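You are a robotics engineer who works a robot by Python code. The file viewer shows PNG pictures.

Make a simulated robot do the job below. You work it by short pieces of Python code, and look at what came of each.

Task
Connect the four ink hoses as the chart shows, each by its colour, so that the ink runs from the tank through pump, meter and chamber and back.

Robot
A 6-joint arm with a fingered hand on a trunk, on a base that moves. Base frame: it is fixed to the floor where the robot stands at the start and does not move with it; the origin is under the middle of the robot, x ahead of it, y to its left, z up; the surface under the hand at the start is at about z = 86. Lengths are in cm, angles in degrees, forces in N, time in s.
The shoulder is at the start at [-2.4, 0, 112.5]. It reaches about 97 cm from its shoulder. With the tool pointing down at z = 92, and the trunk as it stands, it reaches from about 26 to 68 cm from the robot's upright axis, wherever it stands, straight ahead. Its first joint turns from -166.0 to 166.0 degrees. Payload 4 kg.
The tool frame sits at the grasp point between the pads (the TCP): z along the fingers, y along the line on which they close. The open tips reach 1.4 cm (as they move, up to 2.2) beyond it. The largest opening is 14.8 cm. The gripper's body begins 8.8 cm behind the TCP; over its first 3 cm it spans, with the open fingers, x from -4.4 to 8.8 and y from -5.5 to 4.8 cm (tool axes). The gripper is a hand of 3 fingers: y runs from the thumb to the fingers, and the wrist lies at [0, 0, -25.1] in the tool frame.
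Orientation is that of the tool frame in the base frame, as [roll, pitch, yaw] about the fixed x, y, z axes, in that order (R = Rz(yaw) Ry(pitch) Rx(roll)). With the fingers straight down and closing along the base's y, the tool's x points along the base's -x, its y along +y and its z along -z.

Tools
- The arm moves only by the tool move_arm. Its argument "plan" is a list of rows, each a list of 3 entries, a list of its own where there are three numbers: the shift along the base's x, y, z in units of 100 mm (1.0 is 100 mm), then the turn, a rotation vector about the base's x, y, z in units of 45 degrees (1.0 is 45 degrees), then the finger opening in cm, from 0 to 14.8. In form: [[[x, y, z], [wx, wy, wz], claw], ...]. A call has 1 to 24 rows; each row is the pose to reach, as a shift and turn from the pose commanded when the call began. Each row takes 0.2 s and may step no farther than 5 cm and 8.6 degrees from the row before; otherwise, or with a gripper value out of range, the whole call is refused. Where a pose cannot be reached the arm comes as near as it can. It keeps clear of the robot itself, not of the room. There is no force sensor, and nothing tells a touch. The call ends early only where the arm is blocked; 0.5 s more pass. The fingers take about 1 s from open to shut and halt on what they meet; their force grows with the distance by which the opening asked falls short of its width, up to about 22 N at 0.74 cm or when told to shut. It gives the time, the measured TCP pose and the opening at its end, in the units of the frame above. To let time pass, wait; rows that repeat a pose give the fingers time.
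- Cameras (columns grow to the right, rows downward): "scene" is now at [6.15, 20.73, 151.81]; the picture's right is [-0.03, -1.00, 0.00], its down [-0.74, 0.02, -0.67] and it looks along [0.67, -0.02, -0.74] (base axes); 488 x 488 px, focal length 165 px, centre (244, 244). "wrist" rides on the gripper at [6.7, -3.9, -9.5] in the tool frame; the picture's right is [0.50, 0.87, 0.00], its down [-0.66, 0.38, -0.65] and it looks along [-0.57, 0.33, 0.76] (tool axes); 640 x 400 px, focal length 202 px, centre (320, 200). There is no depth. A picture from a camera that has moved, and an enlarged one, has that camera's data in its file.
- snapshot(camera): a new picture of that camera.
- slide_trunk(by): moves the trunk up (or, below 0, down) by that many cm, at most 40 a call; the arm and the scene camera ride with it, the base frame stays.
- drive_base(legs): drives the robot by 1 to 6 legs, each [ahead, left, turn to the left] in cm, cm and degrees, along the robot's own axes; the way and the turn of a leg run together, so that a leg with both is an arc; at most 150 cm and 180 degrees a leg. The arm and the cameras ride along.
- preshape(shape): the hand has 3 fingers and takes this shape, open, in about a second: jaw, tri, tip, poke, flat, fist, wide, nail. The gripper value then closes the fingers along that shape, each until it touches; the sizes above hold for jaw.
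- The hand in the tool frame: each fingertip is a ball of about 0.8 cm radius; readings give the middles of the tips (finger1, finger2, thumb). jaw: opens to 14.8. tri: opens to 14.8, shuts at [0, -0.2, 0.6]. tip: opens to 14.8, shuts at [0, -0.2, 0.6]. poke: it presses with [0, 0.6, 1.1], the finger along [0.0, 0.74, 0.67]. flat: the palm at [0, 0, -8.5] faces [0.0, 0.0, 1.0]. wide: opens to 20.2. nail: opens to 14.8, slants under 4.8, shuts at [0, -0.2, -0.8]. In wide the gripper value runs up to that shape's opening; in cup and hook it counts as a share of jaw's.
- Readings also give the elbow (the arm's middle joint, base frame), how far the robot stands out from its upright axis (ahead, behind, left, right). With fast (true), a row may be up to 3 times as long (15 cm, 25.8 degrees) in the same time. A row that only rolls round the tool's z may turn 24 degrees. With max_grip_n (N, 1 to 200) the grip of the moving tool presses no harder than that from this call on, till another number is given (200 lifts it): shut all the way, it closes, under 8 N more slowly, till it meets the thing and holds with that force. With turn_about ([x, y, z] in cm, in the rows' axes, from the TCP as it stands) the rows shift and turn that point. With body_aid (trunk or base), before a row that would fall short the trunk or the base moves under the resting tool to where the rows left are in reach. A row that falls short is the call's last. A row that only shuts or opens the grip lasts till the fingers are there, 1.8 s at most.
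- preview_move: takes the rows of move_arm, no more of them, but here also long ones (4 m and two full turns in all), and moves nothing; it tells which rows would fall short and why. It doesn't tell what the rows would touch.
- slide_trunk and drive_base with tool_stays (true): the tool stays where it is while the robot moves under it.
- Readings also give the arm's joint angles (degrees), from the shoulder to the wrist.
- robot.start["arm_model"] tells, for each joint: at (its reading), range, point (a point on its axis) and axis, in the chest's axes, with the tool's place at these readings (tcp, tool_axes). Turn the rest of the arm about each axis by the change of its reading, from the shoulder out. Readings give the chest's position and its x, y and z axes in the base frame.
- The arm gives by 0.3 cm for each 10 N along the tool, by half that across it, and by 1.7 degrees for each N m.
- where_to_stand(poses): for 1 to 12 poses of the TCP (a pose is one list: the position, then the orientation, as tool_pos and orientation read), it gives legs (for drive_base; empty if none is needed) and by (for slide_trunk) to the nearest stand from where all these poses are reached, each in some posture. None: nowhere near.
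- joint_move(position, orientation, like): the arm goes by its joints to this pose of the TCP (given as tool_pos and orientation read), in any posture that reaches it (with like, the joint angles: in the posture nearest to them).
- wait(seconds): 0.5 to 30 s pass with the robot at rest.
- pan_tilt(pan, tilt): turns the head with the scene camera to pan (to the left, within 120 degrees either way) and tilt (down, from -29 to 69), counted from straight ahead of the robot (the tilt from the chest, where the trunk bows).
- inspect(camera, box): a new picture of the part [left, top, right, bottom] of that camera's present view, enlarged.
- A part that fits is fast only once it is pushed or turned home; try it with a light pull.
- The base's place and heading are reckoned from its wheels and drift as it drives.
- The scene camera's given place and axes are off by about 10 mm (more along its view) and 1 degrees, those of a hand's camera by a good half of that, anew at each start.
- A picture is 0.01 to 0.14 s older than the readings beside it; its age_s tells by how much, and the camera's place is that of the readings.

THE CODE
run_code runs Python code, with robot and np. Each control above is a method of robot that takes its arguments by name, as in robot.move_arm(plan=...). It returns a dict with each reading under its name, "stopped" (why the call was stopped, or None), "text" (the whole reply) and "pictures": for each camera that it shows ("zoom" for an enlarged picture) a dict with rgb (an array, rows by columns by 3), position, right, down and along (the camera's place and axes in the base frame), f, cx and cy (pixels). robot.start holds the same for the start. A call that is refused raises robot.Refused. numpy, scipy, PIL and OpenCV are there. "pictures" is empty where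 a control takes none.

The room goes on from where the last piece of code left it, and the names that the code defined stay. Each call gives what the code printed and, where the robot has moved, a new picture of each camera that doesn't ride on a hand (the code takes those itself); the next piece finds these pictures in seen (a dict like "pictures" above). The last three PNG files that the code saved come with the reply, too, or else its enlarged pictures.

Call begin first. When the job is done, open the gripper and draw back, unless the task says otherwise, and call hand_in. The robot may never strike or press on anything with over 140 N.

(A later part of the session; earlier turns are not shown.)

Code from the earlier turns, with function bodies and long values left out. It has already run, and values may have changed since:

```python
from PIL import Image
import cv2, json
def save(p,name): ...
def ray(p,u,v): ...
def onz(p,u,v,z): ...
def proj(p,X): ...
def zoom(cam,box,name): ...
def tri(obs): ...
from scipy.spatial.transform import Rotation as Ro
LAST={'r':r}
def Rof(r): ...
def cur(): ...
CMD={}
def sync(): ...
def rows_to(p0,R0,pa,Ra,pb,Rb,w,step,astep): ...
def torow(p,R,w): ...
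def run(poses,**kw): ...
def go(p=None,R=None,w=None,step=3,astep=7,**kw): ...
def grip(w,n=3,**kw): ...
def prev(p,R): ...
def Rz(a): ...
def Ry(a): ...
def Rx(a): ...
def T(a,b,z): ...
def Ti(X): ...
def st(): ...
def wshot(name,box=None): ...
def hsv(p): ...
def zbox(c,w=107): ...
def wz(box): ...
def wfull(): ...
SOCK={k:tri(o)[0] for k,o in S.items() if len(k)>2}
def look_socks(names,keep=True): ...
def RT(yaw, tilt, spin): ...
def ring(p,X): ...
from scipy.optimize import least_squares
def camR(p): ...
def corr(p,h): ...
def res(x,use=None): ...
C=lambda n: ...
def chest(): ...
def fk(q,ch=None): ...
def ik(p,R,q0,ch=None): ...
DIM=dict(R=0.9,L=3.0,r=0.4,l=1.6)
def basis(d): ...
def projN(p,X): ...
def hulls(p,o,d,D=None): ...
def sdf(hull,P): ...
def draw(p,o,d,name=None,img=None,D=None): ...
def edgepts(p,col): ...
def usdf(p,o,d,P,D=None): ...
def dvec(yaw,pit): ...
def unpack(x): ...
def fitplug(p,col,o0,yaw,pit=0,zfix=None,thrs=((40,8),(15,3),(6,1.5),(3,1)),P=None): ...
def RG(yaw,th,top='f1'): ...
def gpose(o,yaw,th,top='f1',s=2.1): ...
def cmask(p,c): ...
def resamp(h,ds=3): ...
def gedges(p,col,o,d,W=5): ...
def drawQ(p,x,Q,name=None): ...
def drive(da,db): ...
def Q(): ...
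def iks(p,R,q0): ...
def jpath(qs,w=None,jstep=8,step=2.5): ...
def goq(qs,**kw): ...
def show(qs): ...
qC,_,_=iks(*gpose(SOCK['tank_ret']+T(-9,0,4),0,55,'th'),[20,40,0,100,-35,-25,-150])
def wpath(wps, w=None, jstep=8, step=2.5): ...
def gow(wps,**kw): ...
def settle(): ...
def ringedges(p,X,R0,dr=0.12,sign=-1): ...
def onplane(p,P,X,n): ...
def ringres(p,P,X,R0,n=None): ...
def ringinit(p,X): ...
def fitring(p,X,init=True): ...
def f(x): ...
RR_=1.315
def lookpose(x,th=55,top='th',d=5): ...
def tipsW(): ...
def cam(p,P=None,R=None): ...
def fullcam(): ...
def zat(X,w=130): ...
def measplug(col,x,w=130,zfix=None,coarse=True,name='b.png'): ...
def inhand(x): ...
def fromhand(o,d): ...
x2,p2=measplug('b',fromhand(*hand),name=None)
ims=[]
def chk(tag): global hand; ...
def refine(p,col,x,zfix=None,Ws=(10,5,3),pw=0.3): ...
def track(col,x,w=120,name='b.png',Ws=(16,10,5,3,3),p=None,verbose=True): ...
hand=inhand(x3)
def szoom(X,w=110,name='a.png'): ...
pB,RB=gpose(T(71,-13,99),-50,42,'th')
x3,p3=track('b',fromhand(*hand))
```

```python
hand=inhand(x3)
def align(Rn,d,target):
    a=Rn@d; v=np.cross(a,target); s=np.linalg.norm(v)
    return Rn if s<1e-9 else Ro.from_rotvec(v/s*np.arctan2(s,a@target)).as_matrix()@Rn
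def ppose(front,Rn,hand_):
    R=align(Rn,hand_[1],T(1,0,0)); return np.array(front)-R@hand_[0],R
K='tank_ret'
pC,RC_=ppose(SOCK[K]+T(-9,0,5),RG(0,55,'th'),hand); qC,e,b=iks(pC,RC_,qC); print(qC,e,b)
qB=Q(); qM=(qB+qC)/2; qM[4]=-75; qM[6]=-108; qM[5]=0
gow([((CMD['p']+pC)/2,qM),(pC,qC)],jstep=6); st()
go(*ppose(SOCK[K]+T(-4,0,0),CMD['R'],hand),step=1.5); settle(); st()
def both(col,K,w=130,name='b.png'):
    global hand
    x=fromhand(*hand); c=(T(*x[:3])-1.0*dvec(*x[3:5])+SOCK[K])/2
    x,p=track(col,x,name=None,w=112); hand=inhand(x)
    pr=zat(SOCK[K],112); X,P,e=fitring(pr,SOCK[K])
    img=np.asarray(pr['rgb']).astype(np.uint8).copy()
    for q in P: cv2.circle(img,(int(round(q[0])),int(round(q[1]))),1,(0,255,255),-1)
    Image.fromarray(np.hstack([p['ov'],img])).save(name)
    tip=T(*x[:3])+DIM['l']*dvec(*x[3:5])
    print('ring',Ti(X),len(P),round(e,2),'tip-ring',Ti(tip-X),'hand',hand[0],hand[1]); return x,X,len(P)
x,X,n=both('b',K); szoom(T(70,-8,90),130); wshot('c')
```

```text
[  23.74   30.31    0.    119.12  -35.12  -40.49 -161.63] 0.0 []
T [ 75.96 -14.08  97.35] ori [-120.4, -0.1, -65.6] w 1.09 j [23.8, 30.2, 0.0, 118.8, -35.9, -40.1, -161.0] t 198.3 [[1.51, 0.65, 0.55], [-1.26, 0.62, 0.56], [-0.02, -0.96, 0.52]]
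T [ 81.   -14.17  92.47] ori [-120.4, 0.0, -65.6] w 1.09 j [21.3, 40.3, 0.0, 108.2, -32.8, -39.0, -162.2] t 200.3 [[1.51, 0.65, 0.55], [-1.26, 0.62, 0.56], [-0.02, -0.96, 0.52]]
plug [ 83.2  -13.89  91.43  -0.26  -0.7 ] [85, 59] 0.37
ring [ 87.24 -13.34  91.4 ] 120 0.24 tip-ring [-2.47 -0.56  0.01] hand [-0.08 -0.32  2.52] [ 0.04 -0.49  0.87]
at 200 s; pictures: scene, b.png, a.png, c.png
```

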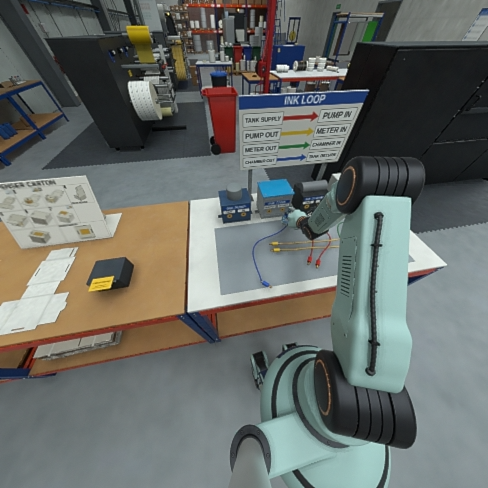

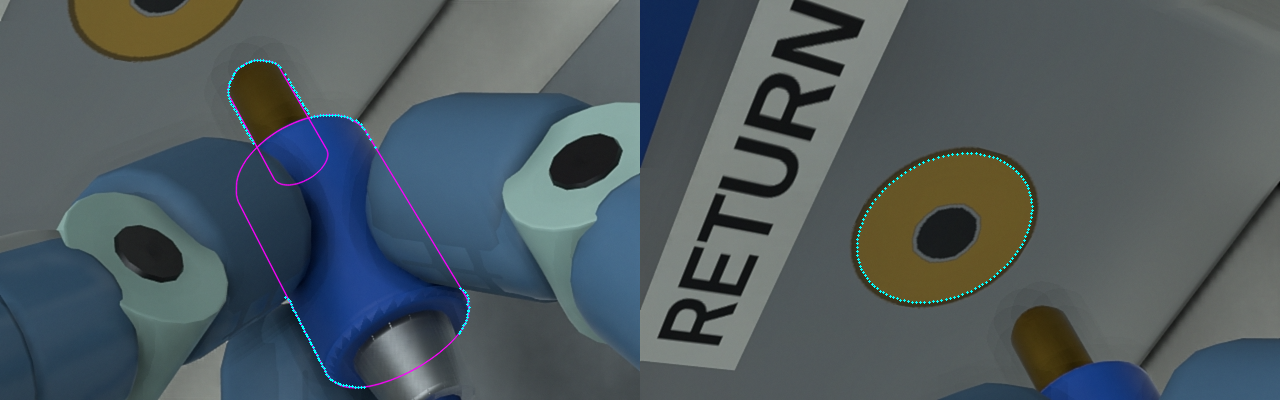

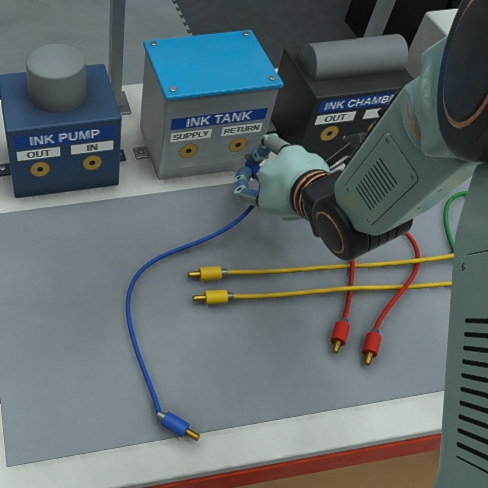

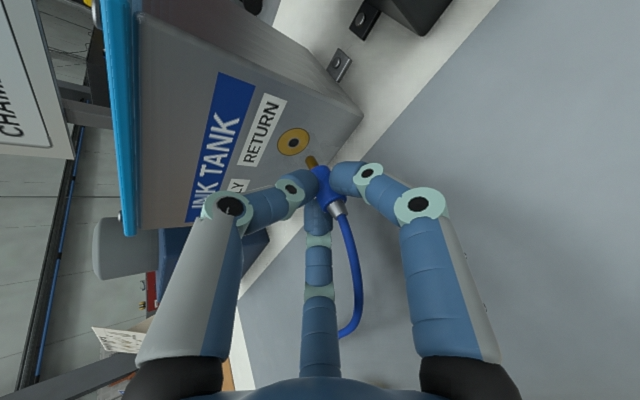

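```python
SOCK[K]=X
go(*ppose(SOCK[K]+T(-2.6,0,0),CMD['R'],hand),step=1); settle()
x,X,n=both('b',K); SOCK[K]=X
go(*ppose(SOCK[K]+T(-1.95,0,0),CMD['R'],hand),step=1); settle()
x,X,n=both('b',K); st()
szoom(SOCK[K],40)
```

```text
plug [ 84.64 -13.34  91.39  -0.2   -0.15] [90, 59] 0.33
ring [ 87.19 -13.34  91.52] 110 0.19 tip-ring [-0.98 -0.01 -0.14] hand [-0.07 -0.31  2.52] [ 0.04 -0.49  0.87]
plug [ 85.25 -13.34  91.52  -0.35   0.26] [90, 51] 0.32
ring [ 87.18 -13.31  91.46] 105 0.11 tip-ring [-0.36 -0.04  0.07] hand [-0.07 -0.31  2.52] [ 0.05 -0.49  0.87]
T [ 82.93 -13.48  92.49] ori [-119.6, -0.2, -65.6] w 1.09 j [20.0, 41.9, 0.0, 104.7, -31.8, -37.6, -162.0] t 202.6 [[1.51, 0.65, 0.55], [-1.26, 0.62, 0.56], [-0.02, -0.96, 0.52]]
at 203 s; pictures: scene, b.png, a.png
```

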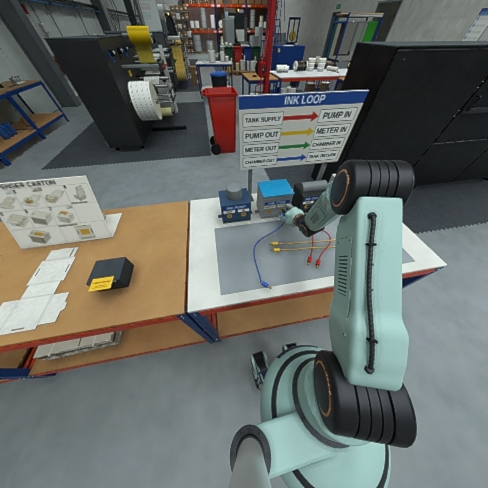

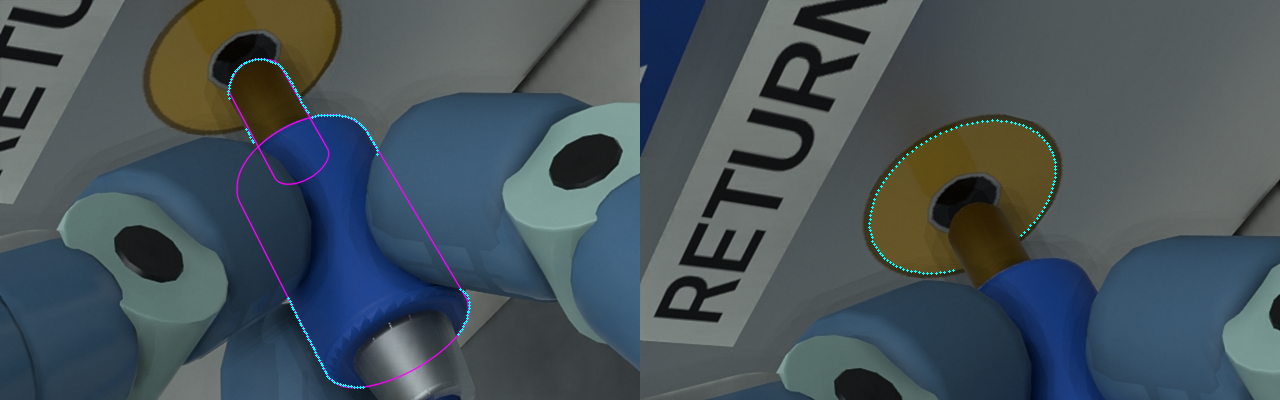

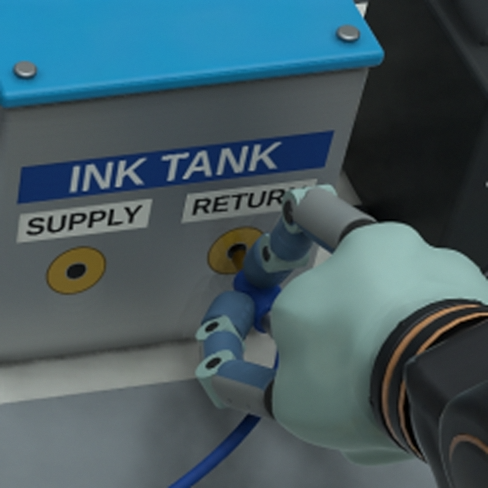

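```python
go(CMD['p']+T(0,0.03,-0.05))
ims=[]
for i in range(3):
    go(CMD['p']+T(0.3,0,0)); settle(); x,X,n=both('b',K); ims.append(np.array(Image.open('b.png'))); print(LAST['r']['fingertips'])
Image.fromarray(np.vstack(ims)).save('b.png')
```

```text
plug [ 85.52 -13.32  91.51   0.29   0.25] [89, 54] 0.47
ring [ 87.2  -13.33  91.48] 99 0.12 tip-ring [-0.1   0.02  0.04] hand [-0.06 -0.33  2.49] [ 0.04 -0.49  0.87]
[[1.51, 0.65, 0.55], [-1.26, 0.62, 0.56], [-0.02, -0.96, 0.52]]
plug [ 85.8  -13.34  91.5    1.21  -1.42] [89, 42] 0.34
ring [ 87.2  -13.36  91.48] 87 0.13 tip-ring [ 0.17  0.05 -0.01] hand [-0.04 -0.31  2.47] [ 0.02 -0.47  0.88]
[[1.51, 0.65, 0.55], [-1.26, 0.62, 0.56], [-0.02, -0.96, 0.52]]
plug [ 86.01 -13.32  91.53   5.35  -4.58] [84, 35] 0.45
ring [ 87.32 -13.31  91.54] 79 0.1 tip-ring [ 0.26  0.13 -0.13] hand [-0.06 -0.3   2.38] [-0.05 -0.42  0.91]
[[1.51, 0.65, 0.55], [-1.26, 0.62, 0.56], [-0.02, -0.96, 0.52]]
at 206 s; pictures: scene, b.png
```

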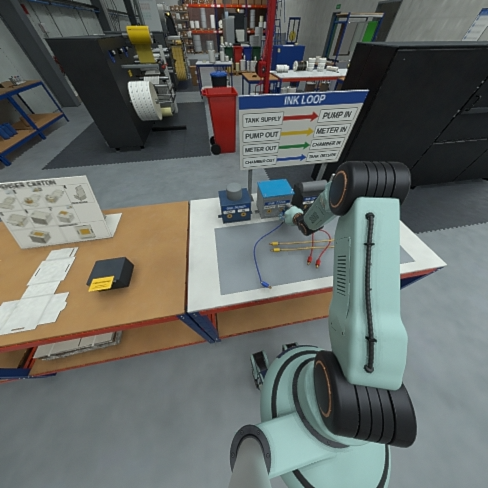

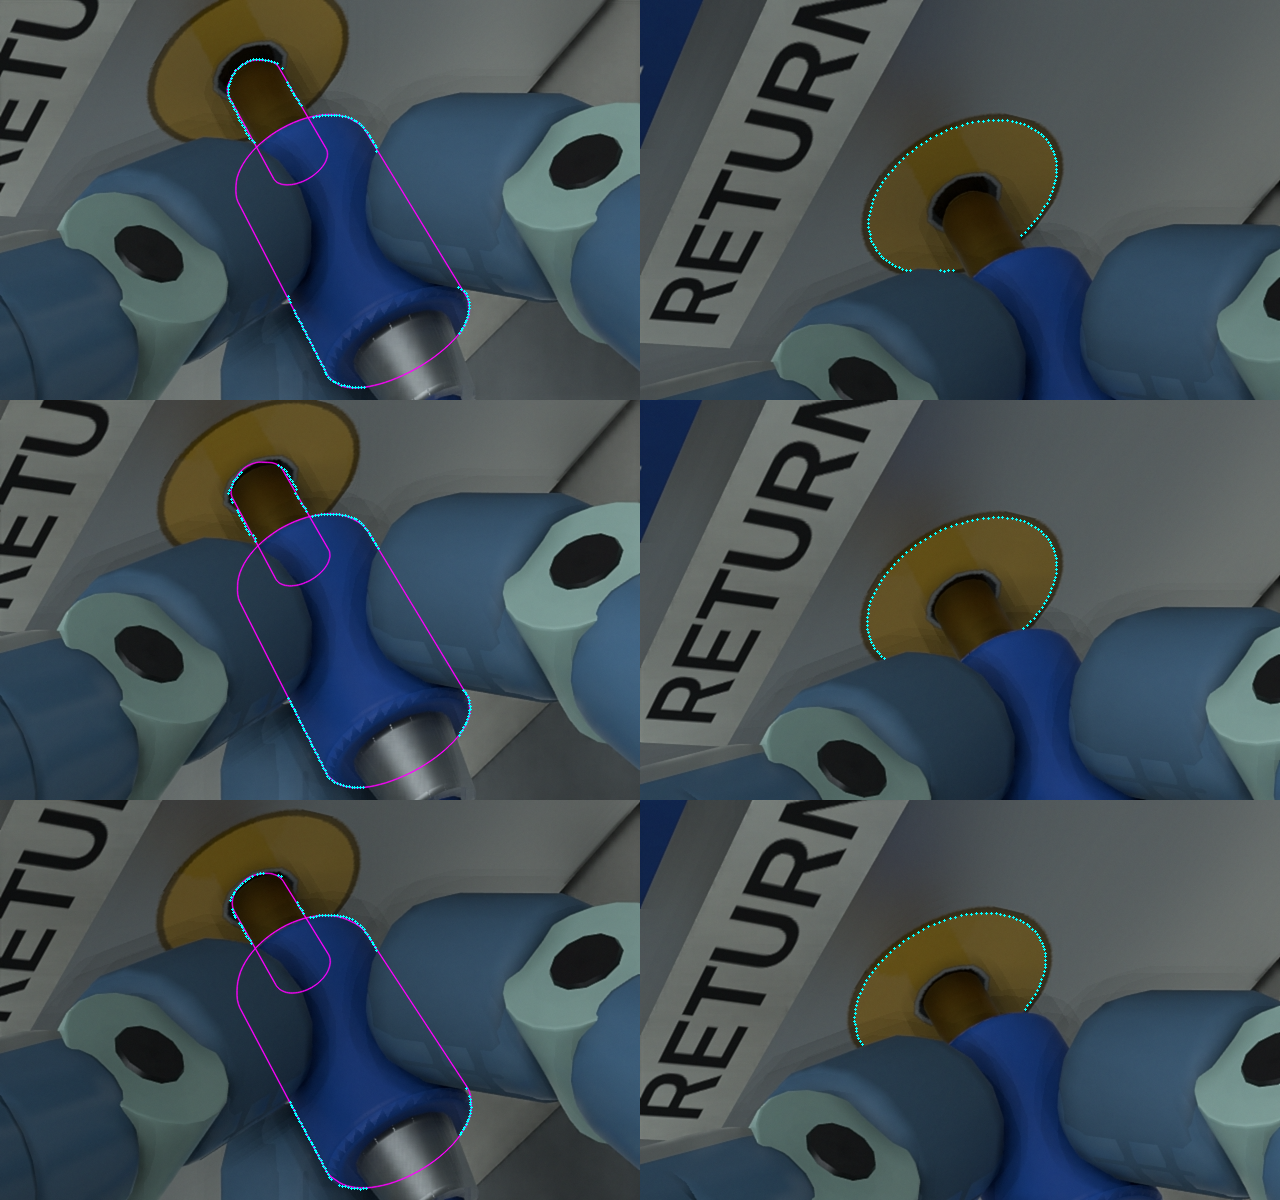

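```python
hand=(np.array([-0.07,-0.31,2.52]),np.array([0.045,-0.49,0.87])/np.linalg.norm([0.045,-0.49,0.87]))
def bodyfit(p,col,x):
    x=np.array(x,float); x0=x.copy()
    def f(y,Q_,W):
        h=hulls(p,T(*y[:3]),dvec(*y[3:5])); out=sdf(h[0],Q_); fs=max(0.7,W/4); out=np.sign(out)*fs*np.sqrt(np.log1p((out/fs)**2))
        return np.r_[out,(y[3:5]-x0[3:5])*1.0,(y[:3]-x0[:3])*2]
    for W in (14,8,4,3):
        Q_=gedges(p,col,T(*x[:3]),dvec(*x[3:5]),W)[0]
        x=least_squares(f,x,args=(Q_,W),x_scale=[.1,.1,.1,2,2],max_nfev=40).x
    return x,Q_
def seat(col,K,x=None):
    x0=fromhand(*hand) if x is None else x; p=zat(SOCK[K]+T(-0.9,0,0),125)
    x,Q_=bodyfit(p,col,x0); X,P,e=fitring(p,SOCK[K]+(np.array(LAST['r']['tool_pos'])-CMD['p'])*0,init=False)
    img=drawQ(p,x,[Q_,P])
    print('front-ring',Ti(T(*x[:3])-X),'ang',x[3:5],'slip',x[:3]-x0[:3],'ringshift',Ti(X-SOCK[K]),len(Q_),len(P),'tcp err',Ti(np.array(LAST['r']['tool_pos'])-CMD['p']),LAST['r']['fingertips'])
    return img
ims=[]
for i in range(4):
    go(CMD['p']+T(0.28,0,0)); settle(); ims.append(seat('b',K))
def quad(ims,name='a.png'):
    ims=[np.asarray(i).astype(np.uint8) for i in ims]
    if len(ims)%2: ims=ims+[np.zeros_like(ims[0])]
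    Image.fromarray(np.vstack([np.hstack(ims[i:i+2]) for i in range(0,len(ims),2)])).save(name)
quad(ims)
```

```text
front-ring [-1.12 -0.01  0.01] ang [0.05 0.26] slip [-0.08 -0.03  0.04] ringshift [ 0.27  0.01 -0.03] 71 76 tcp err [-0.24  0.02  0.09] [[1.51, 0.65, 0.55], [-1.26, 0.62, 0.56], [-0.02, -0.88, 0.52]]
front-ring [-0.79  0.01  0.01] ang [-0.28  0.01] slip [-0.1  -0.04  0.04] ringshift [ 0.2  -0.01 -0.02] 80 66 tcp err [-0.19  0.02 -0.07] [[1.41, 0.79, 0.52], [-1.39, 0.75, 0.6], [-0.02, -0.88, 0.52]]
front-ring [-0.33 -0.02 -0.01] ang [-0.69  0.1 ] slip [-0.12 -0.05  0.04] ringshift [0. 0. 0.] 79 12 tcp err [-0.29  0.06 -0.08] [[1.41, 0.79, 0.52], [-1.39, 0.75, 0.6], [-0.02, -0.88, 0.52]]
front-ring [-0.12 -0.01 -0.02] ang [-0.49  0.29] slip [-0.19 -0.04  0.03] ringshift [0. 0. 0.] 81 8 tcp err [-0.31  0.12  0.09] [[1.41, 0.82, 0.51], [-1.39, 0.75, 0.6], [0.05, -0.95, 0.35]]
at 210 s; pictures: scene, a.png
```

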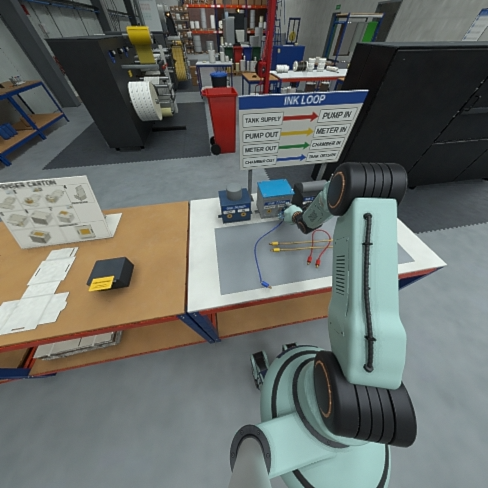

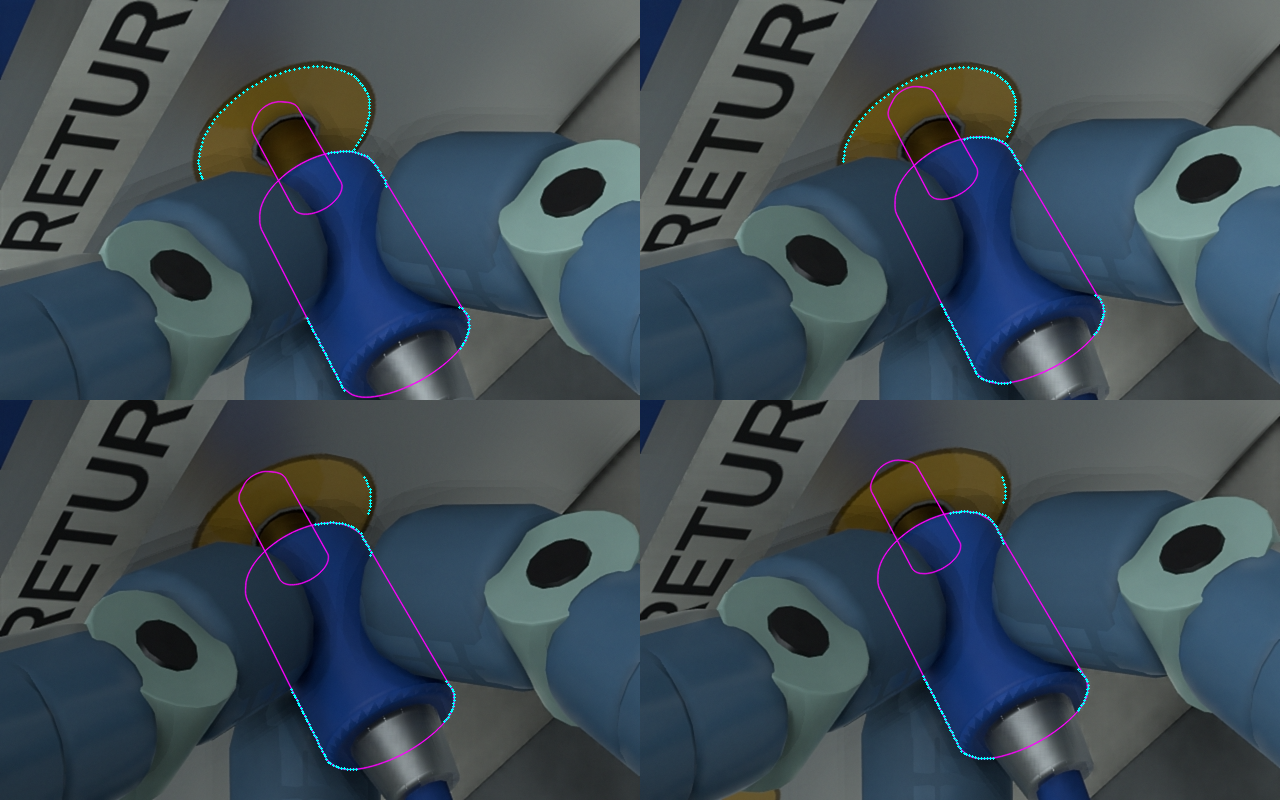

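```python
def fitring2(p,X0):
    best=None
    for da in (0,0.15,0.3,0.45,0.6,0.8,-0.15,-0.3,-0.5):
        X=np.array(X0)+T(da,0,0); n=len(ringedges(p,X,RR_,0.1))
        if best is None or n>best[0]: best=(n,X)
    X=best[1]
    for dr in (0.12,0.1,0.07):
        P=ringedges(p,X,RR_,dr)
        if len(P)<15: return X,P,99
        s=least_squares(lambda x:np.r_[ringres(p,P,x,RR_),Ti(x-X0)[1:]*10],X,loss='cauchy',f_scale=0.7,x_scale=.1); X=s.x
    return X,P,float(np.median(np.abs(s.fun)))
SX={}
def seat(col,K):
    x0=fromhand(*hand); x1=x0.copy(); x1[:3]+=SX.get('slip',0); p=zat(T(*x1[:3])+T(-0.7,0,0),125)
    x,Q_=bodyfit(p,col,x1); X,P,e=fitring2(p,SOCK[K]); SX['slip']=x[:3]-x0[:3]; SX['gap']=Ti(X-T(*x[:3]))[0]; SX['p']=p
    img=drawQ(p,x,[Q_,P])
    print('front-ring',Ti(T(*x[:3])-X),'ang',x[3:5],'slip',x[:3]-x0[:3],'ringshift',Ti(X-SOCK[K]),len(Q_),len(P),'tcp err',Ti(np.array(LAST['r']['tool_pos'])-CMD['p']),LAST['r']['fingertips'])
    return img
SX['slip']=np.array([-0.19,-0.04,0.03])
ims=[seat('b',K)]
for i in range(3):
    go(CMD['p']+T(0.2,0,0)); settle(); ims.append(seat('b',K))
quad(ims)
```

```text
front-ring [-0.57  0.01  0.01] ang [-0.52  0.27] slip [-0.19 -0.04  0.03] ringshift [ 0.45 -0.02 -0.03] 82 57 tcp err [-0.31  0.12  0.09] [[1.41, 0.82, 0.51], [-1.39, 0.75, 0.6], [0.05, -0.95, 0.35]]
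front-ring [-0.53 -0.01  0.02] ang [-0.53  0.46] slip [-0.24 -0.04 -0.  ] ringshift [ 0.56 -0.   -0.06] 82 56 tcp err [-0.41 -0.08  0.01] [[1.41, 0.82, 0.51], [-1.39, 0.75, 0.6], [-0.07, -0.78, 0.41]]
front-ring [-0.5  -0.02  0.03] ang [-0.45  0.38] slip [-0.34 -0.02 -0.02] ringshift [ 0.63  0.03 -0.1 ] 83 52 tcp err [-0.51 -0.01  0.1 ] [[1.41, 0.82, 0.51], [-1.43, 0.74, 0.63], [-0.07, -0.78, 0.41]]
front-ring [ 0.38  0.77 -0.87] ang [0.45 1.01] slip [ 0.06  0.73 -0.86] ringshift [ 0.35 -0.01 -0.04] 48 35 tcp err [-0.35 -0.12 -0.  ] [[1.42, 0.68, 0.5], [-1.45, 0.67, 0.66], [-0.07, -0.78, 0.41]]
at 213 s; pictures: scene, a.png
```

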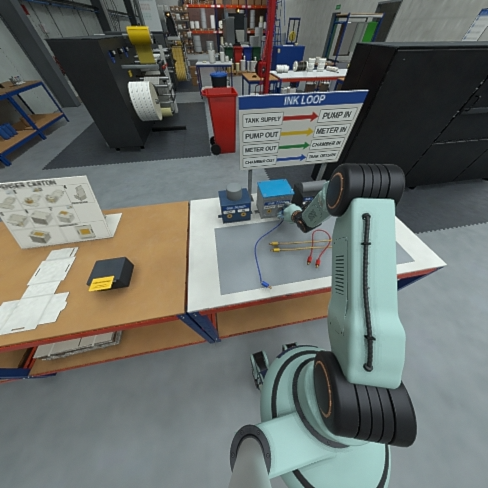

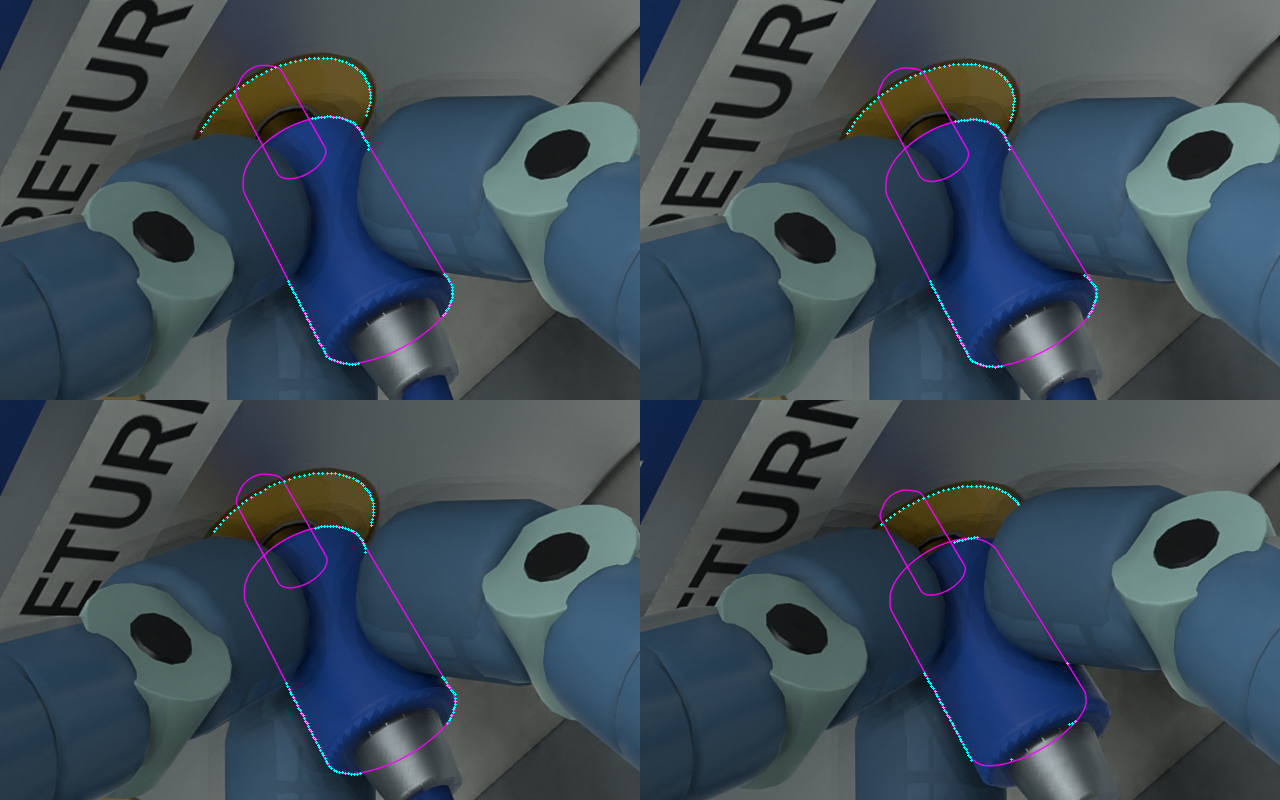

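```python
go(CMD['p']+T(-0.35,0,0)); grip(3.4,4)
go(CMD['p']+T(-1.2,0,-0.3)); settle(); st()
xs=np.r_[Ti(SOCK[K])+[-0.5,0,0],0,0]
def seated(col,K,gap=0.5,name='b.png'):
    xs=np.r_[Ti(SOCK[K])+[-gap,0,0],0,0]; p=zat(SOCK[K]+T(-1.2,0,0),125)
    X,P,e=fitring2(p,SOCK[K]); xs[:3]+=Ti(X-SOCK[K]); x,Q_=bodyfit(p,col,xs)
    img=drawQ(p,x,[Q_,P],name); print('front-ring',Ti(T(*x[:3])-X),'ang',x[3:5],'ringshift',Ti(X-SOCK[K]),len(Q_),len(P)); return img
seated('b',K); wshot('c')
```

```text
T [ 84.05 -13.45  92.18] ori [-119.7, -0.2, -65.7] w 3.71 j [19.5, 43.2, 0.0, 102.3, -31.9, -36.6, -161.4] t 216.6 [[2.13, 1.17, 0.61], [-2.14, 1.15, 0.65], [-0.07, -3.18, 0.76]]
front-ring [-0.42  0.01 -0.03] ang [-0.07  1.4 ] ringshift [-0.01  0.01 -0.04] 172 78
at 217 s; pictures: scene, b.png, c.png
```

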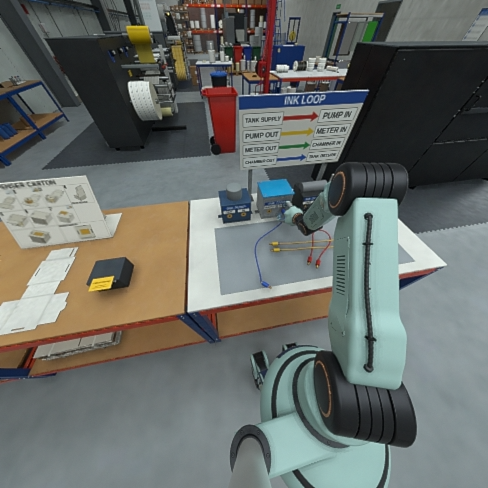

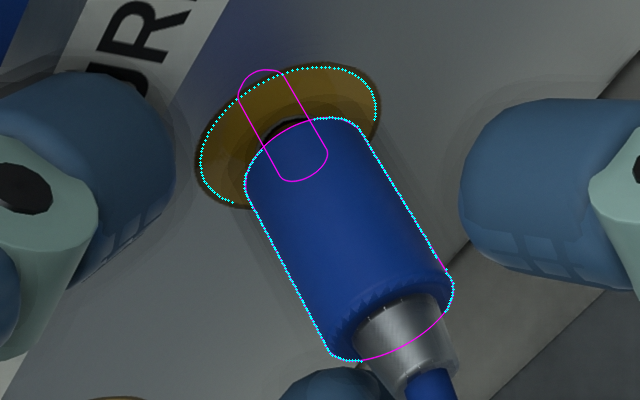

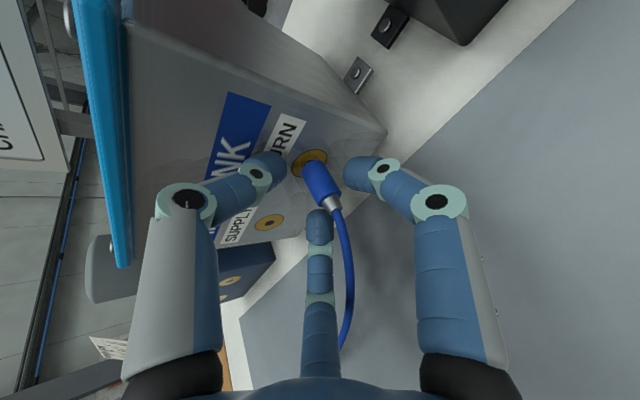

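```python
def chuck(K,gap,th=65,top='th',s=1.95,yaw=0):
    R=RG(yaw,th,top); return SOCK[K]+T(-gap-s,0,0)-R@np.array([0,0,0.6]),R
pc,Rc=chuck(K,0.42); print(iks(pc,Rc,Q()))
go(pc+T(-0.6,0,0),Rc,step=0.7,astep=3); go(pc); st()
grip(0,4,max_grip_n=20); settle(); st()
hand=inhand(np.r_[Ti(SOCK[K])+[-0.42,0,0],0,0]); SX['slip']=np.zeros(3)
ims=[seat('b',K)]
for i in range(3):
    go(CMD['p']+T(0.3,0,0)); settle(); ims.append(seat('b',K))
quad(ims)
```

```text
(array([  18.74,   45.25,    0.  ,  103.73,  -23.95,  -43.41, -167.09]), 0.0, [])
T [ 84.36 -13.29  91.79] ori [-114.9, 0.1, -68.0] w 3.43 j [18.5, 45.2, 0.0, 103.6, -23.6, -43.3, -167.2] t 218.0 [[2.13, 1.17, 0.61], [-2.14, 1.15, 0.65], [-0.08, -2.45, 0.61]]
T [ 84.46 -13.21  91.77] ori [-114.7, -0.1, -67.8] w 1.52 j [18.4, 45.3, 0.0, 103.5, -23.5, -43.4, -167.3] t 220.4 [[1.51, 0.76, 0.5], [-1.02, 0.54, 0.47], [0.04, -1.27, 0.44]]
front-ring [-0.32  0.07 -0.09] ang [-0.97 -0.53] slip [-0.09 -0.12 -0.08] ringshift [-0.19 -0.19  0.  ] 96 56 tcp err [ 0.18  0.13 -0.01] [[1.51, 0.76, 0.5], [-1.02, 0.54, 0.47], [0.04, -1.27, 0.44]]
front-ring [-0.31  0.07 -0.1 ] ang [-0.94 -0.33] slip [-0.14 -0.12 -0.1 ] ringshift [ 0.05 -0.19 -0.  ] 97 55 tcp err [-0.12  0.14  0.14] [[1.54, 0.92, 0.52], [-1.02, 0.54, 0.47], [0.04, -1.27, 0.44]]
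front-ring [-0.31  0.06 -0.11] ang [-1.15  0.55] slip [-0.19 -0.11 -0.15] ringshift [ 0.3  -0.17 -0.04] 97 55 tcp err [-0.33  0.09  0.19] [[1.54, 0.92, 0.52], [-0.98, 0.72, 0.5], [-0.07, -1.16, 0.47]]
ERR [-0.6  -0.28  0.12] time_s: 222.8
tool_pos: [83.34, 19.41, 91.9]
orientation: [-114.9, -0.1, -67.9]
width: 1.49
shape: jaw
fingertips: [[1.41, 0.97, 0.48], [-0.98, 0.72, 0.5], [-0.07, -1.22, 0.45]]
joint angles: [18.3, 45.5, 0.0, 102.7, -23.7, -42.6, -167.0]
elbow: [44.25, 10.63, 132.21]
joints allow a turn about the tool's z of: [340.0, 0.0]
trunk travel left (down, up): [-27.5, 4.2]
robot x, y, heading: [15.0, 7.38, 23.8]
stands out: [69.4, 27.9, 34.8, 26.0]
chest position: [9.8, 5.18, 112.87]
chest axes: [[0.9062, 0.4022, -0.1305], [-0.4057, 0.914, -0.0003], [0.1192, 0.0532, 0.9914]]
head pan, tilt: [-12.0, 51.9]
front-ring [-0.33  0.05 -0.1 ] ang [-0.88  0.94] slip [-0.26 -0.1  -0.17] ringshift [ 0.55 -0.15 -0.07] 98 54 tcp err [-0.63 -0.04  0.13] [[1.41, 0.97, 0.48], [-0.95, 0.79, 0.55], [0.05, -1.1, 0.37]]
at 223 s; pictures: scene, a.png
```

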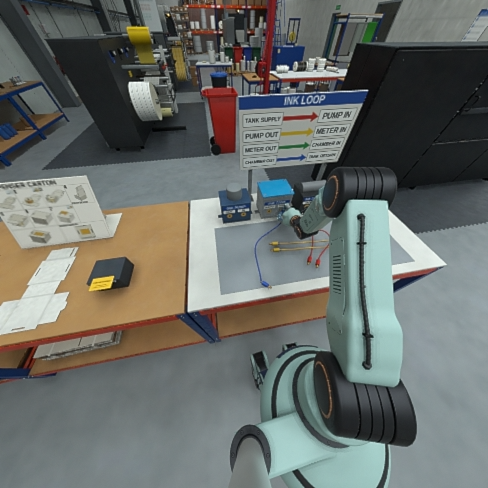

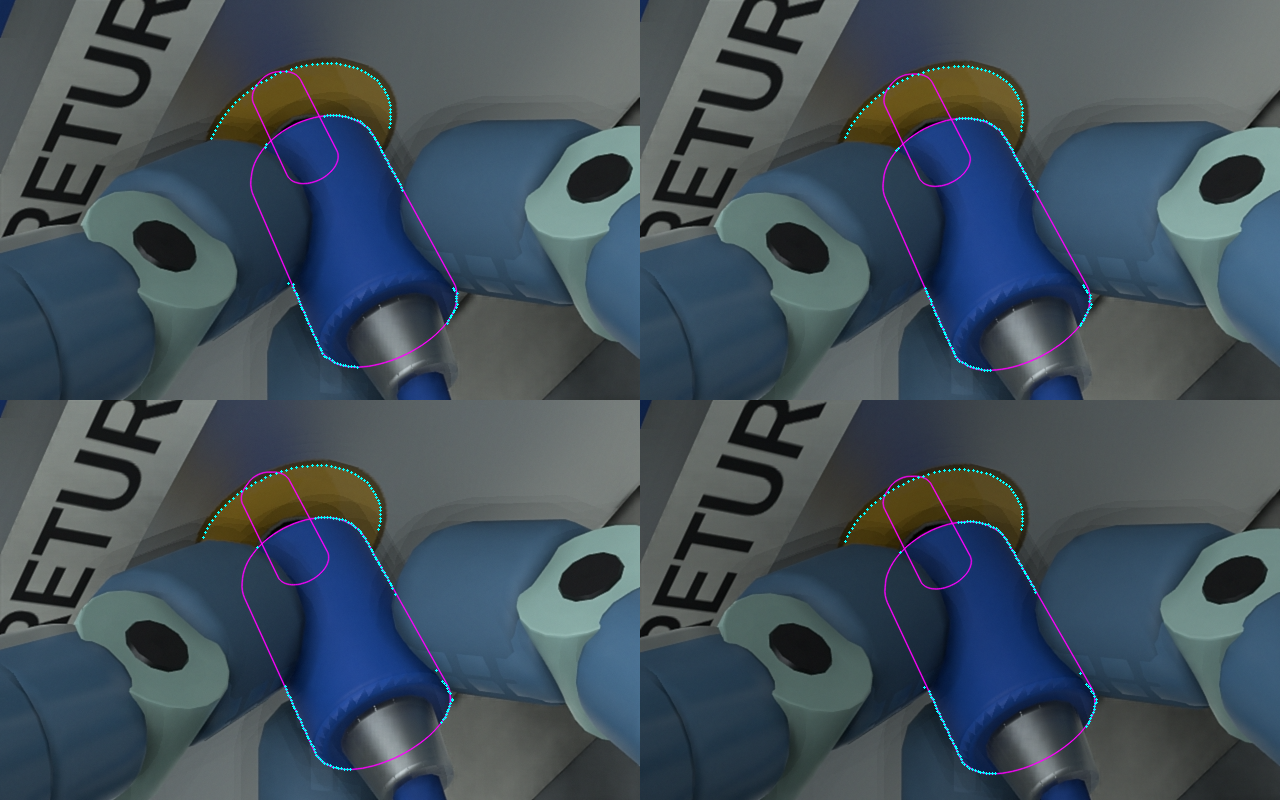

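```python
go(CMD['p']+T(-0.55,0.18,0.03)); settle(); ims=[seat('b',K)]
for d in (0.6,0.2,0.2):
    go(CMD['p']+T(d,0,0),step=0.3); settle(); ims.append(seat('b',K))
quad(ims)
```

```text
front-ring [-0.31  0.07 -0.12] ang [-0.93  0.68] slip [-0.21 -0.11 -0.17] ringshift [ 0.03 -0.01 -0.03] 96 56 tcp err [-0.15 -0.19  0.09] [[1.41, 0.97, 0.48], [-0.95, 0.79, 0.55], [-0.04, -1.24, 0.39]]
ERR [-0.56 -0.43  0.13] time_s: 225.2
tool_pos: [83.36, 19.45, 91.94]
orientation: [-114.8, -0.1, -68.0]
width: 1.51
shape: jaw
fingertips: [[1.36, 1.06, 0.54], [-0.95, 0.79, 0.55], [-0.04, -1.08, 0.46]]
joint angles: [18.3, 45.4, 0.0, 102.7, -23.5, -42.4, -167.0]
elbow: [44.52, 10.43, 132.25]
joints allow a turn about the tool's z of: [340.0, 0.0]
trunk travel left (down, up): [-27.5, 4.2]
robot x, y, heading: [14.99, 7.38, 23.8]
stands out: [69.4, 27.9, 34.8, 26.0]
chest position: [9.82, 5.29, 112.9]
chest axes: [[0.9062, 0.4022, -0.1307], [-0.4057, 0.914, -0.0002], [0.1194, 0.0532, 0.9914]]
head pan, tilt: [-12.0, 51.9]
front-ring [-0.33  0.06 -0.1 ] ang [-1.12  0.95] slip [-0.29 -0.11 -0.22] ringshift [ 0.58  0.   -0.08] 98 55 tcp err [-0.67 -0.19  0.13] [[1.36, 1.06, 0.54], [-0.95, 0.79, 0.55], [-0.04, -1.08, 0.46]]
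ERR [-0.61 -0.41  0.18] time_s: 226.1
tool_pos: [83.49, 19.54, 91.99]
orientation: [-114.9, 0.0, -68.0]
width: 1.57
shape: jaw
fingertips: [[1.36, 1.06, 0.54], [-1.05, 0.85, 0.53], [-0.04, -1.08, 0.46]]
joint angles: [18.2, 45.5, 0.0, 102.5, -23.5, -42.2, -166.9]
elbow: [44.54, 10.35, 132.41]
joints allow a turn about the tool's z of: [340.0, 0.0]
trunk travel left (down, up): [-27.5, 4.2]
robot x, y, heading: [15.0, 7.38, 23.8]
stands out: [69.5, 27.9, 34.8, 26.0]
chest position: [9.78, 5.27, 112.9]
chest axes: [[0.9062, 0.4022, -0.1303], [-0.4057, 0.914, -0.0002], [0.119, 0.053, 0.9915]]
head pan, tilt: [-12.0, 51.9]
front-ring [-0.34  0.05 -0.09] ang [-1.03  1.13] slip [-0.34 -0.13 -0.23] ringshift [ 0.73  0.   -0.11] 101 56 tcp err [-0.71 -0.15  0.18] [[1.36, 1.06, 0.54], [-1.05, 0.85, 0.53], [-0.04, -1.08, 0.46]]
front-ring [ 0.05  0.05 -0.08] ang [-1.17  0.29] slip [-0.33 -0.14 -0.23] ringshift [ 0.55 -0.01 -0.13] 99 50 tcp err [-0.44 -0.03  0.23] [[1.36, 1.06, 0.54], [-1.0, 0.78, 0.42], [-0.04, -1.08, 0.46]]
at 228 s; pictures: scene, a.png
```

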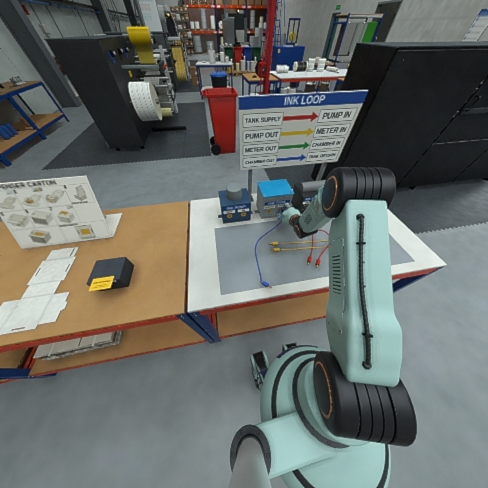

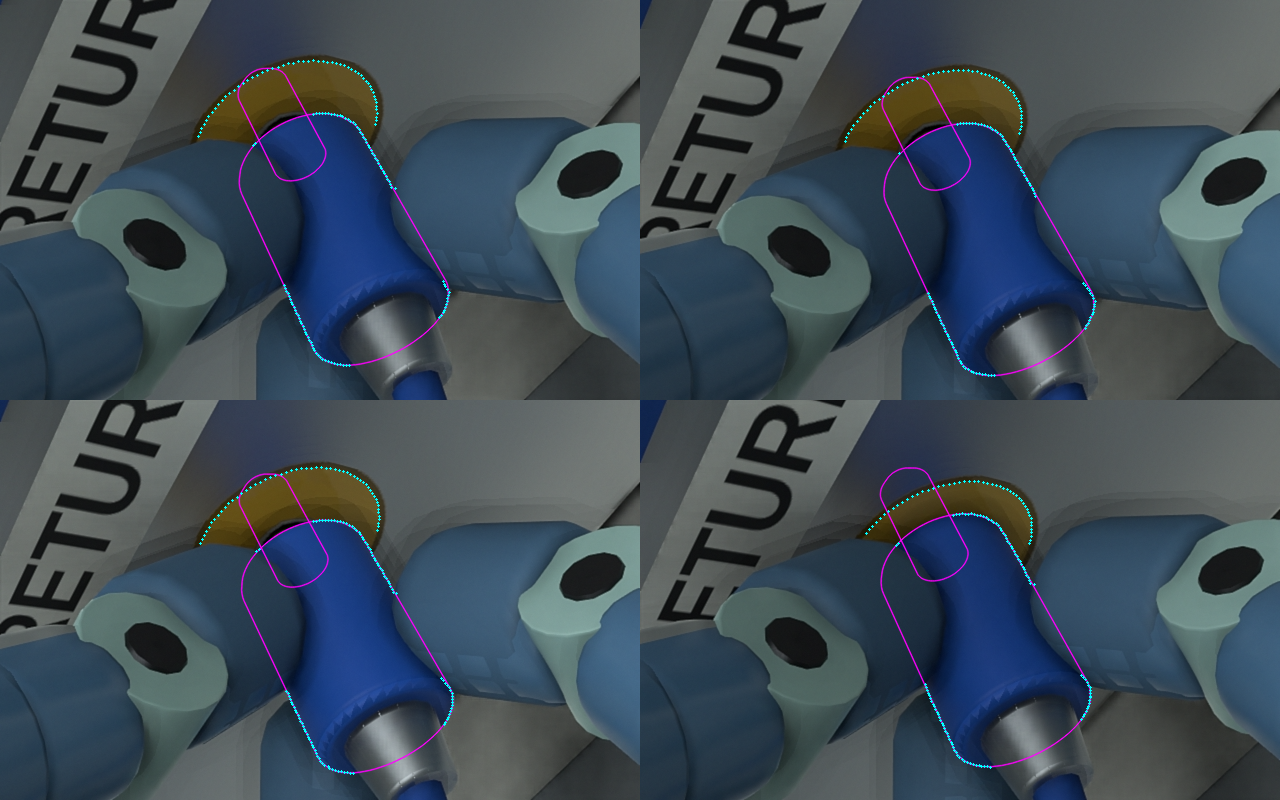

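```python
go(CMD['p']+T(0.15,0,0)); settle(); ims=[seat('b',K)]
go(CMD['p']+T(-0.7,0,0),step=0.4); settle(); ims.append(seat('b',K))
go(CMD['p']+T(-0.4,0,0),step=0.4); settle(); ims.append(seat('b',K))
go(CMD['p']+T(0.35,0,0)); 
go(CMD['p']+T(-0.5,0,0),w=3.3); grip(3.3,3); go(CMD['p']+T(-0.8,0,0.1)); settle(); st()
ims.append(seated('b',K,0)); quad(ims); wshot('c')
```

```text
ERR [-0.5  -0.24  0.24] time_s: 228.3
tool_pos: [83.93, 19.84, 92.05]
orientation: [-115.0, 0.0, -68.0]
width: 1.55
shape: jaw
fingertips: [[1.36, 1.06, 0.54], [-1.0, 0.78, 0.42], [-0.04, -1.08, 0.46]]
joint angles: [18.1, 45.7, 0.0, 101.7, -23.6, -41.5, -166.7]
elbow: [44.42, 10.56, 132.16]
joints allow a turn about the tool's z of: [340.0, 0.0]
trunk travel left (down, up): [-27.5, 4.2]
robot x, y, heading: [15.0, 7.38, 23.8]
stands out: [69.8, 27.9, 34.8, 26.0]
chest position: [9.8, 5.27, 112.9]
chest axes: [[0.9062, 0.4022, -0.1303], [-0.4057, 0.914, -0.0001], [0.1191, 0.053, 0.9915]]
head pan, tilt: [-12.0, 51.9]
front-ring [ 0.05  0.05 -0.07] ang [-0.84  0.27] slip [-0.37 -0.13 -0.24] ringshift [ 0.66 -0.   -0.14] 99 50 tcp err [-0.55 -0.04  0.25] [[1.36, 1.06, 0.54], [-1.0, 0.78, 0.42], [-0.04, -1.08, 0.46]]
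front-ring [ 0.12  0.08 -0.13] ang [-1.37  0.35] slip [-0.24 -0.14 -0.21] ringshift [ 0.03 -0.04 -0.05] 99 49 tcp err [-0.05 -0.11  0.17] [[1.5, 1.0, 0.51], [-1.0, 0.74, 0.48], [-0.04, -1.08, 0.46]]
front-ring [ 0.13  0.09 -0.14] ang [-1.17 -0.03] slip [-0.14 -0.14 -0.17] ringshift [-0.29 -0.05 -0.  ] 98 51 tcp err [ 0.12 -0.1   0.08] [[1.5, 0.88, 0.62], [-0.98, 0.61, 0.52], [0.0, -1.2, 0.58]]
T [ 83.86 -13.05  91.95] ori [-115.0, -0.2, -67.9] w 3.33 j [18.5, 44.6, 0.0, 104.8, -23.4, -43.8, -167.6] t 234.3 [[1.98, 1.17, 0.6], [-2.1, 1.16, 0.52], [0.09, -2.36, 0.57]]
front-ring [ 0.02  0.02 -0.01] ang [-0.71  0.25] ringshift [-0.05 -0.08 -0.04] 173 66
at 234 s; pictures: scene, b.png, a.png, c.png
```

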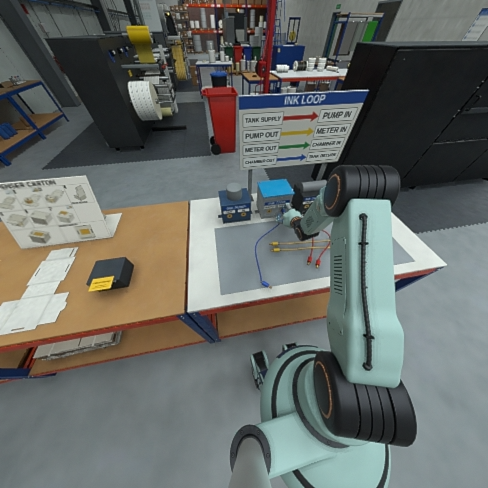

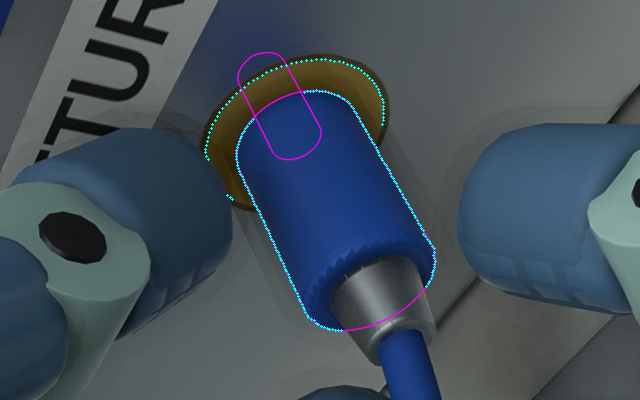

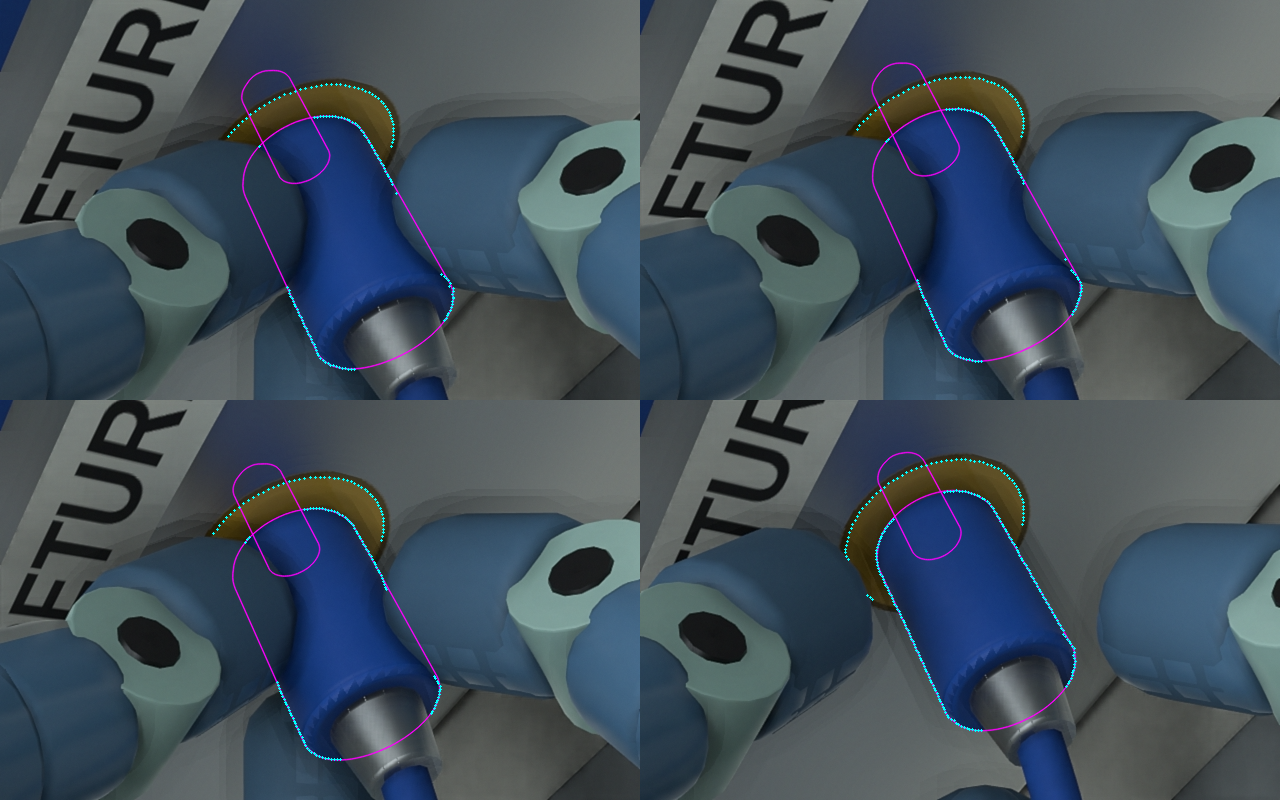

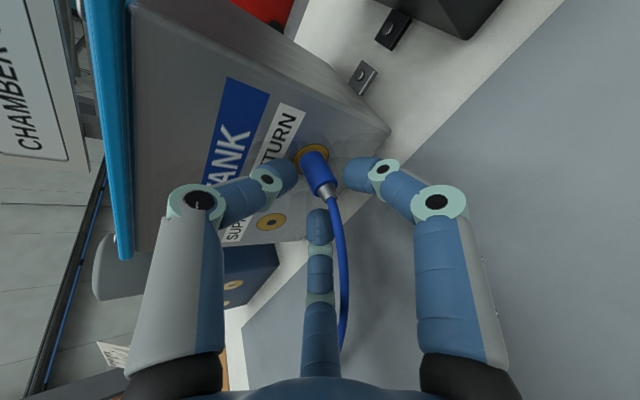

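```python
def go(p=None,R=None,w=None,step=3,astep=7,**kw):
    p=CMD['p'] if p is None else np.array(p,float); R=CMD['R'] if R is None else R; w=CMD['w'] if w is None else w
    return run(rows_to(None,None,CMD['p'],CMD['R'],p,R,w,step,astep),**kw)
def run(poses,**kw):
    r=None
    while poses:
        ch,poses=poses[:18],poses[18:]
        r=robot.move_arm(plan=[torow(*q) for q in ch],**kw); LAST['r']=r
        CMD['p'],CMD['R'],CMD['w']=np.array(ch[-1][0]),ch[-1][1],ch[-1][2]
        if r['stopped']:
            print('STOPPED',r['stopped'],r['text']); sync(); raise RuntimeError('stopped')
    e=np.array(r['tool_pos'])-CMD['p']
    if np.linalg.norm(e)>1.2: print('ERR',Ti(e),r['joint angles'])
    return r
go(CMD['p']+T(-1.5,0,0.6),RG(0,58,'th'),step=0.8,astep=4)
go(CMD['p']+T(-3,0,4),RG(0,55,'th'),step=1.5)
def cross_back(K_,top='th'):
    pC,RC_=gpose(SOCK[K_]+T(-9,0,7),0,55,top); go(pC,RC_); qC=Q()
    pB,RB=gpose(SOCK[K_]+T(-16,1,9),-55,42,top); qB,e,b=iks(pB,RB,[qC[0]-20,20,0,115,-80,32,-60]); print(qB,e,b)
    qM=(qB+qC)/2; qM[5]=0; qM[4]=-75; qM[6]=(qB[4]+qB[6]+qC[4]+qC[6])/2+75
    gow([((pB+pC)/2,qM),(pB,qB)])
cross_back(K); st()
z=szoom(T(60,-2,88),110)
```

```text
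[ -0.21  20.13   0.   111.14 -69.14  36.96 -66.62] 0.0 []
T [ 70.33 -10.98 101.62] ori [-138.2, -0.1, -122.8] w 3.33 j [-0.1, 20.3, 0.0, 111.0, -68.9, 36.8, -67.0] t 240.7 [[1.98, 1.17, 0.6], [-2.1, 1.16, 0.52], [0.09, -2.36, 0.57]]
at 241 s; pictures: scene, a.png
```

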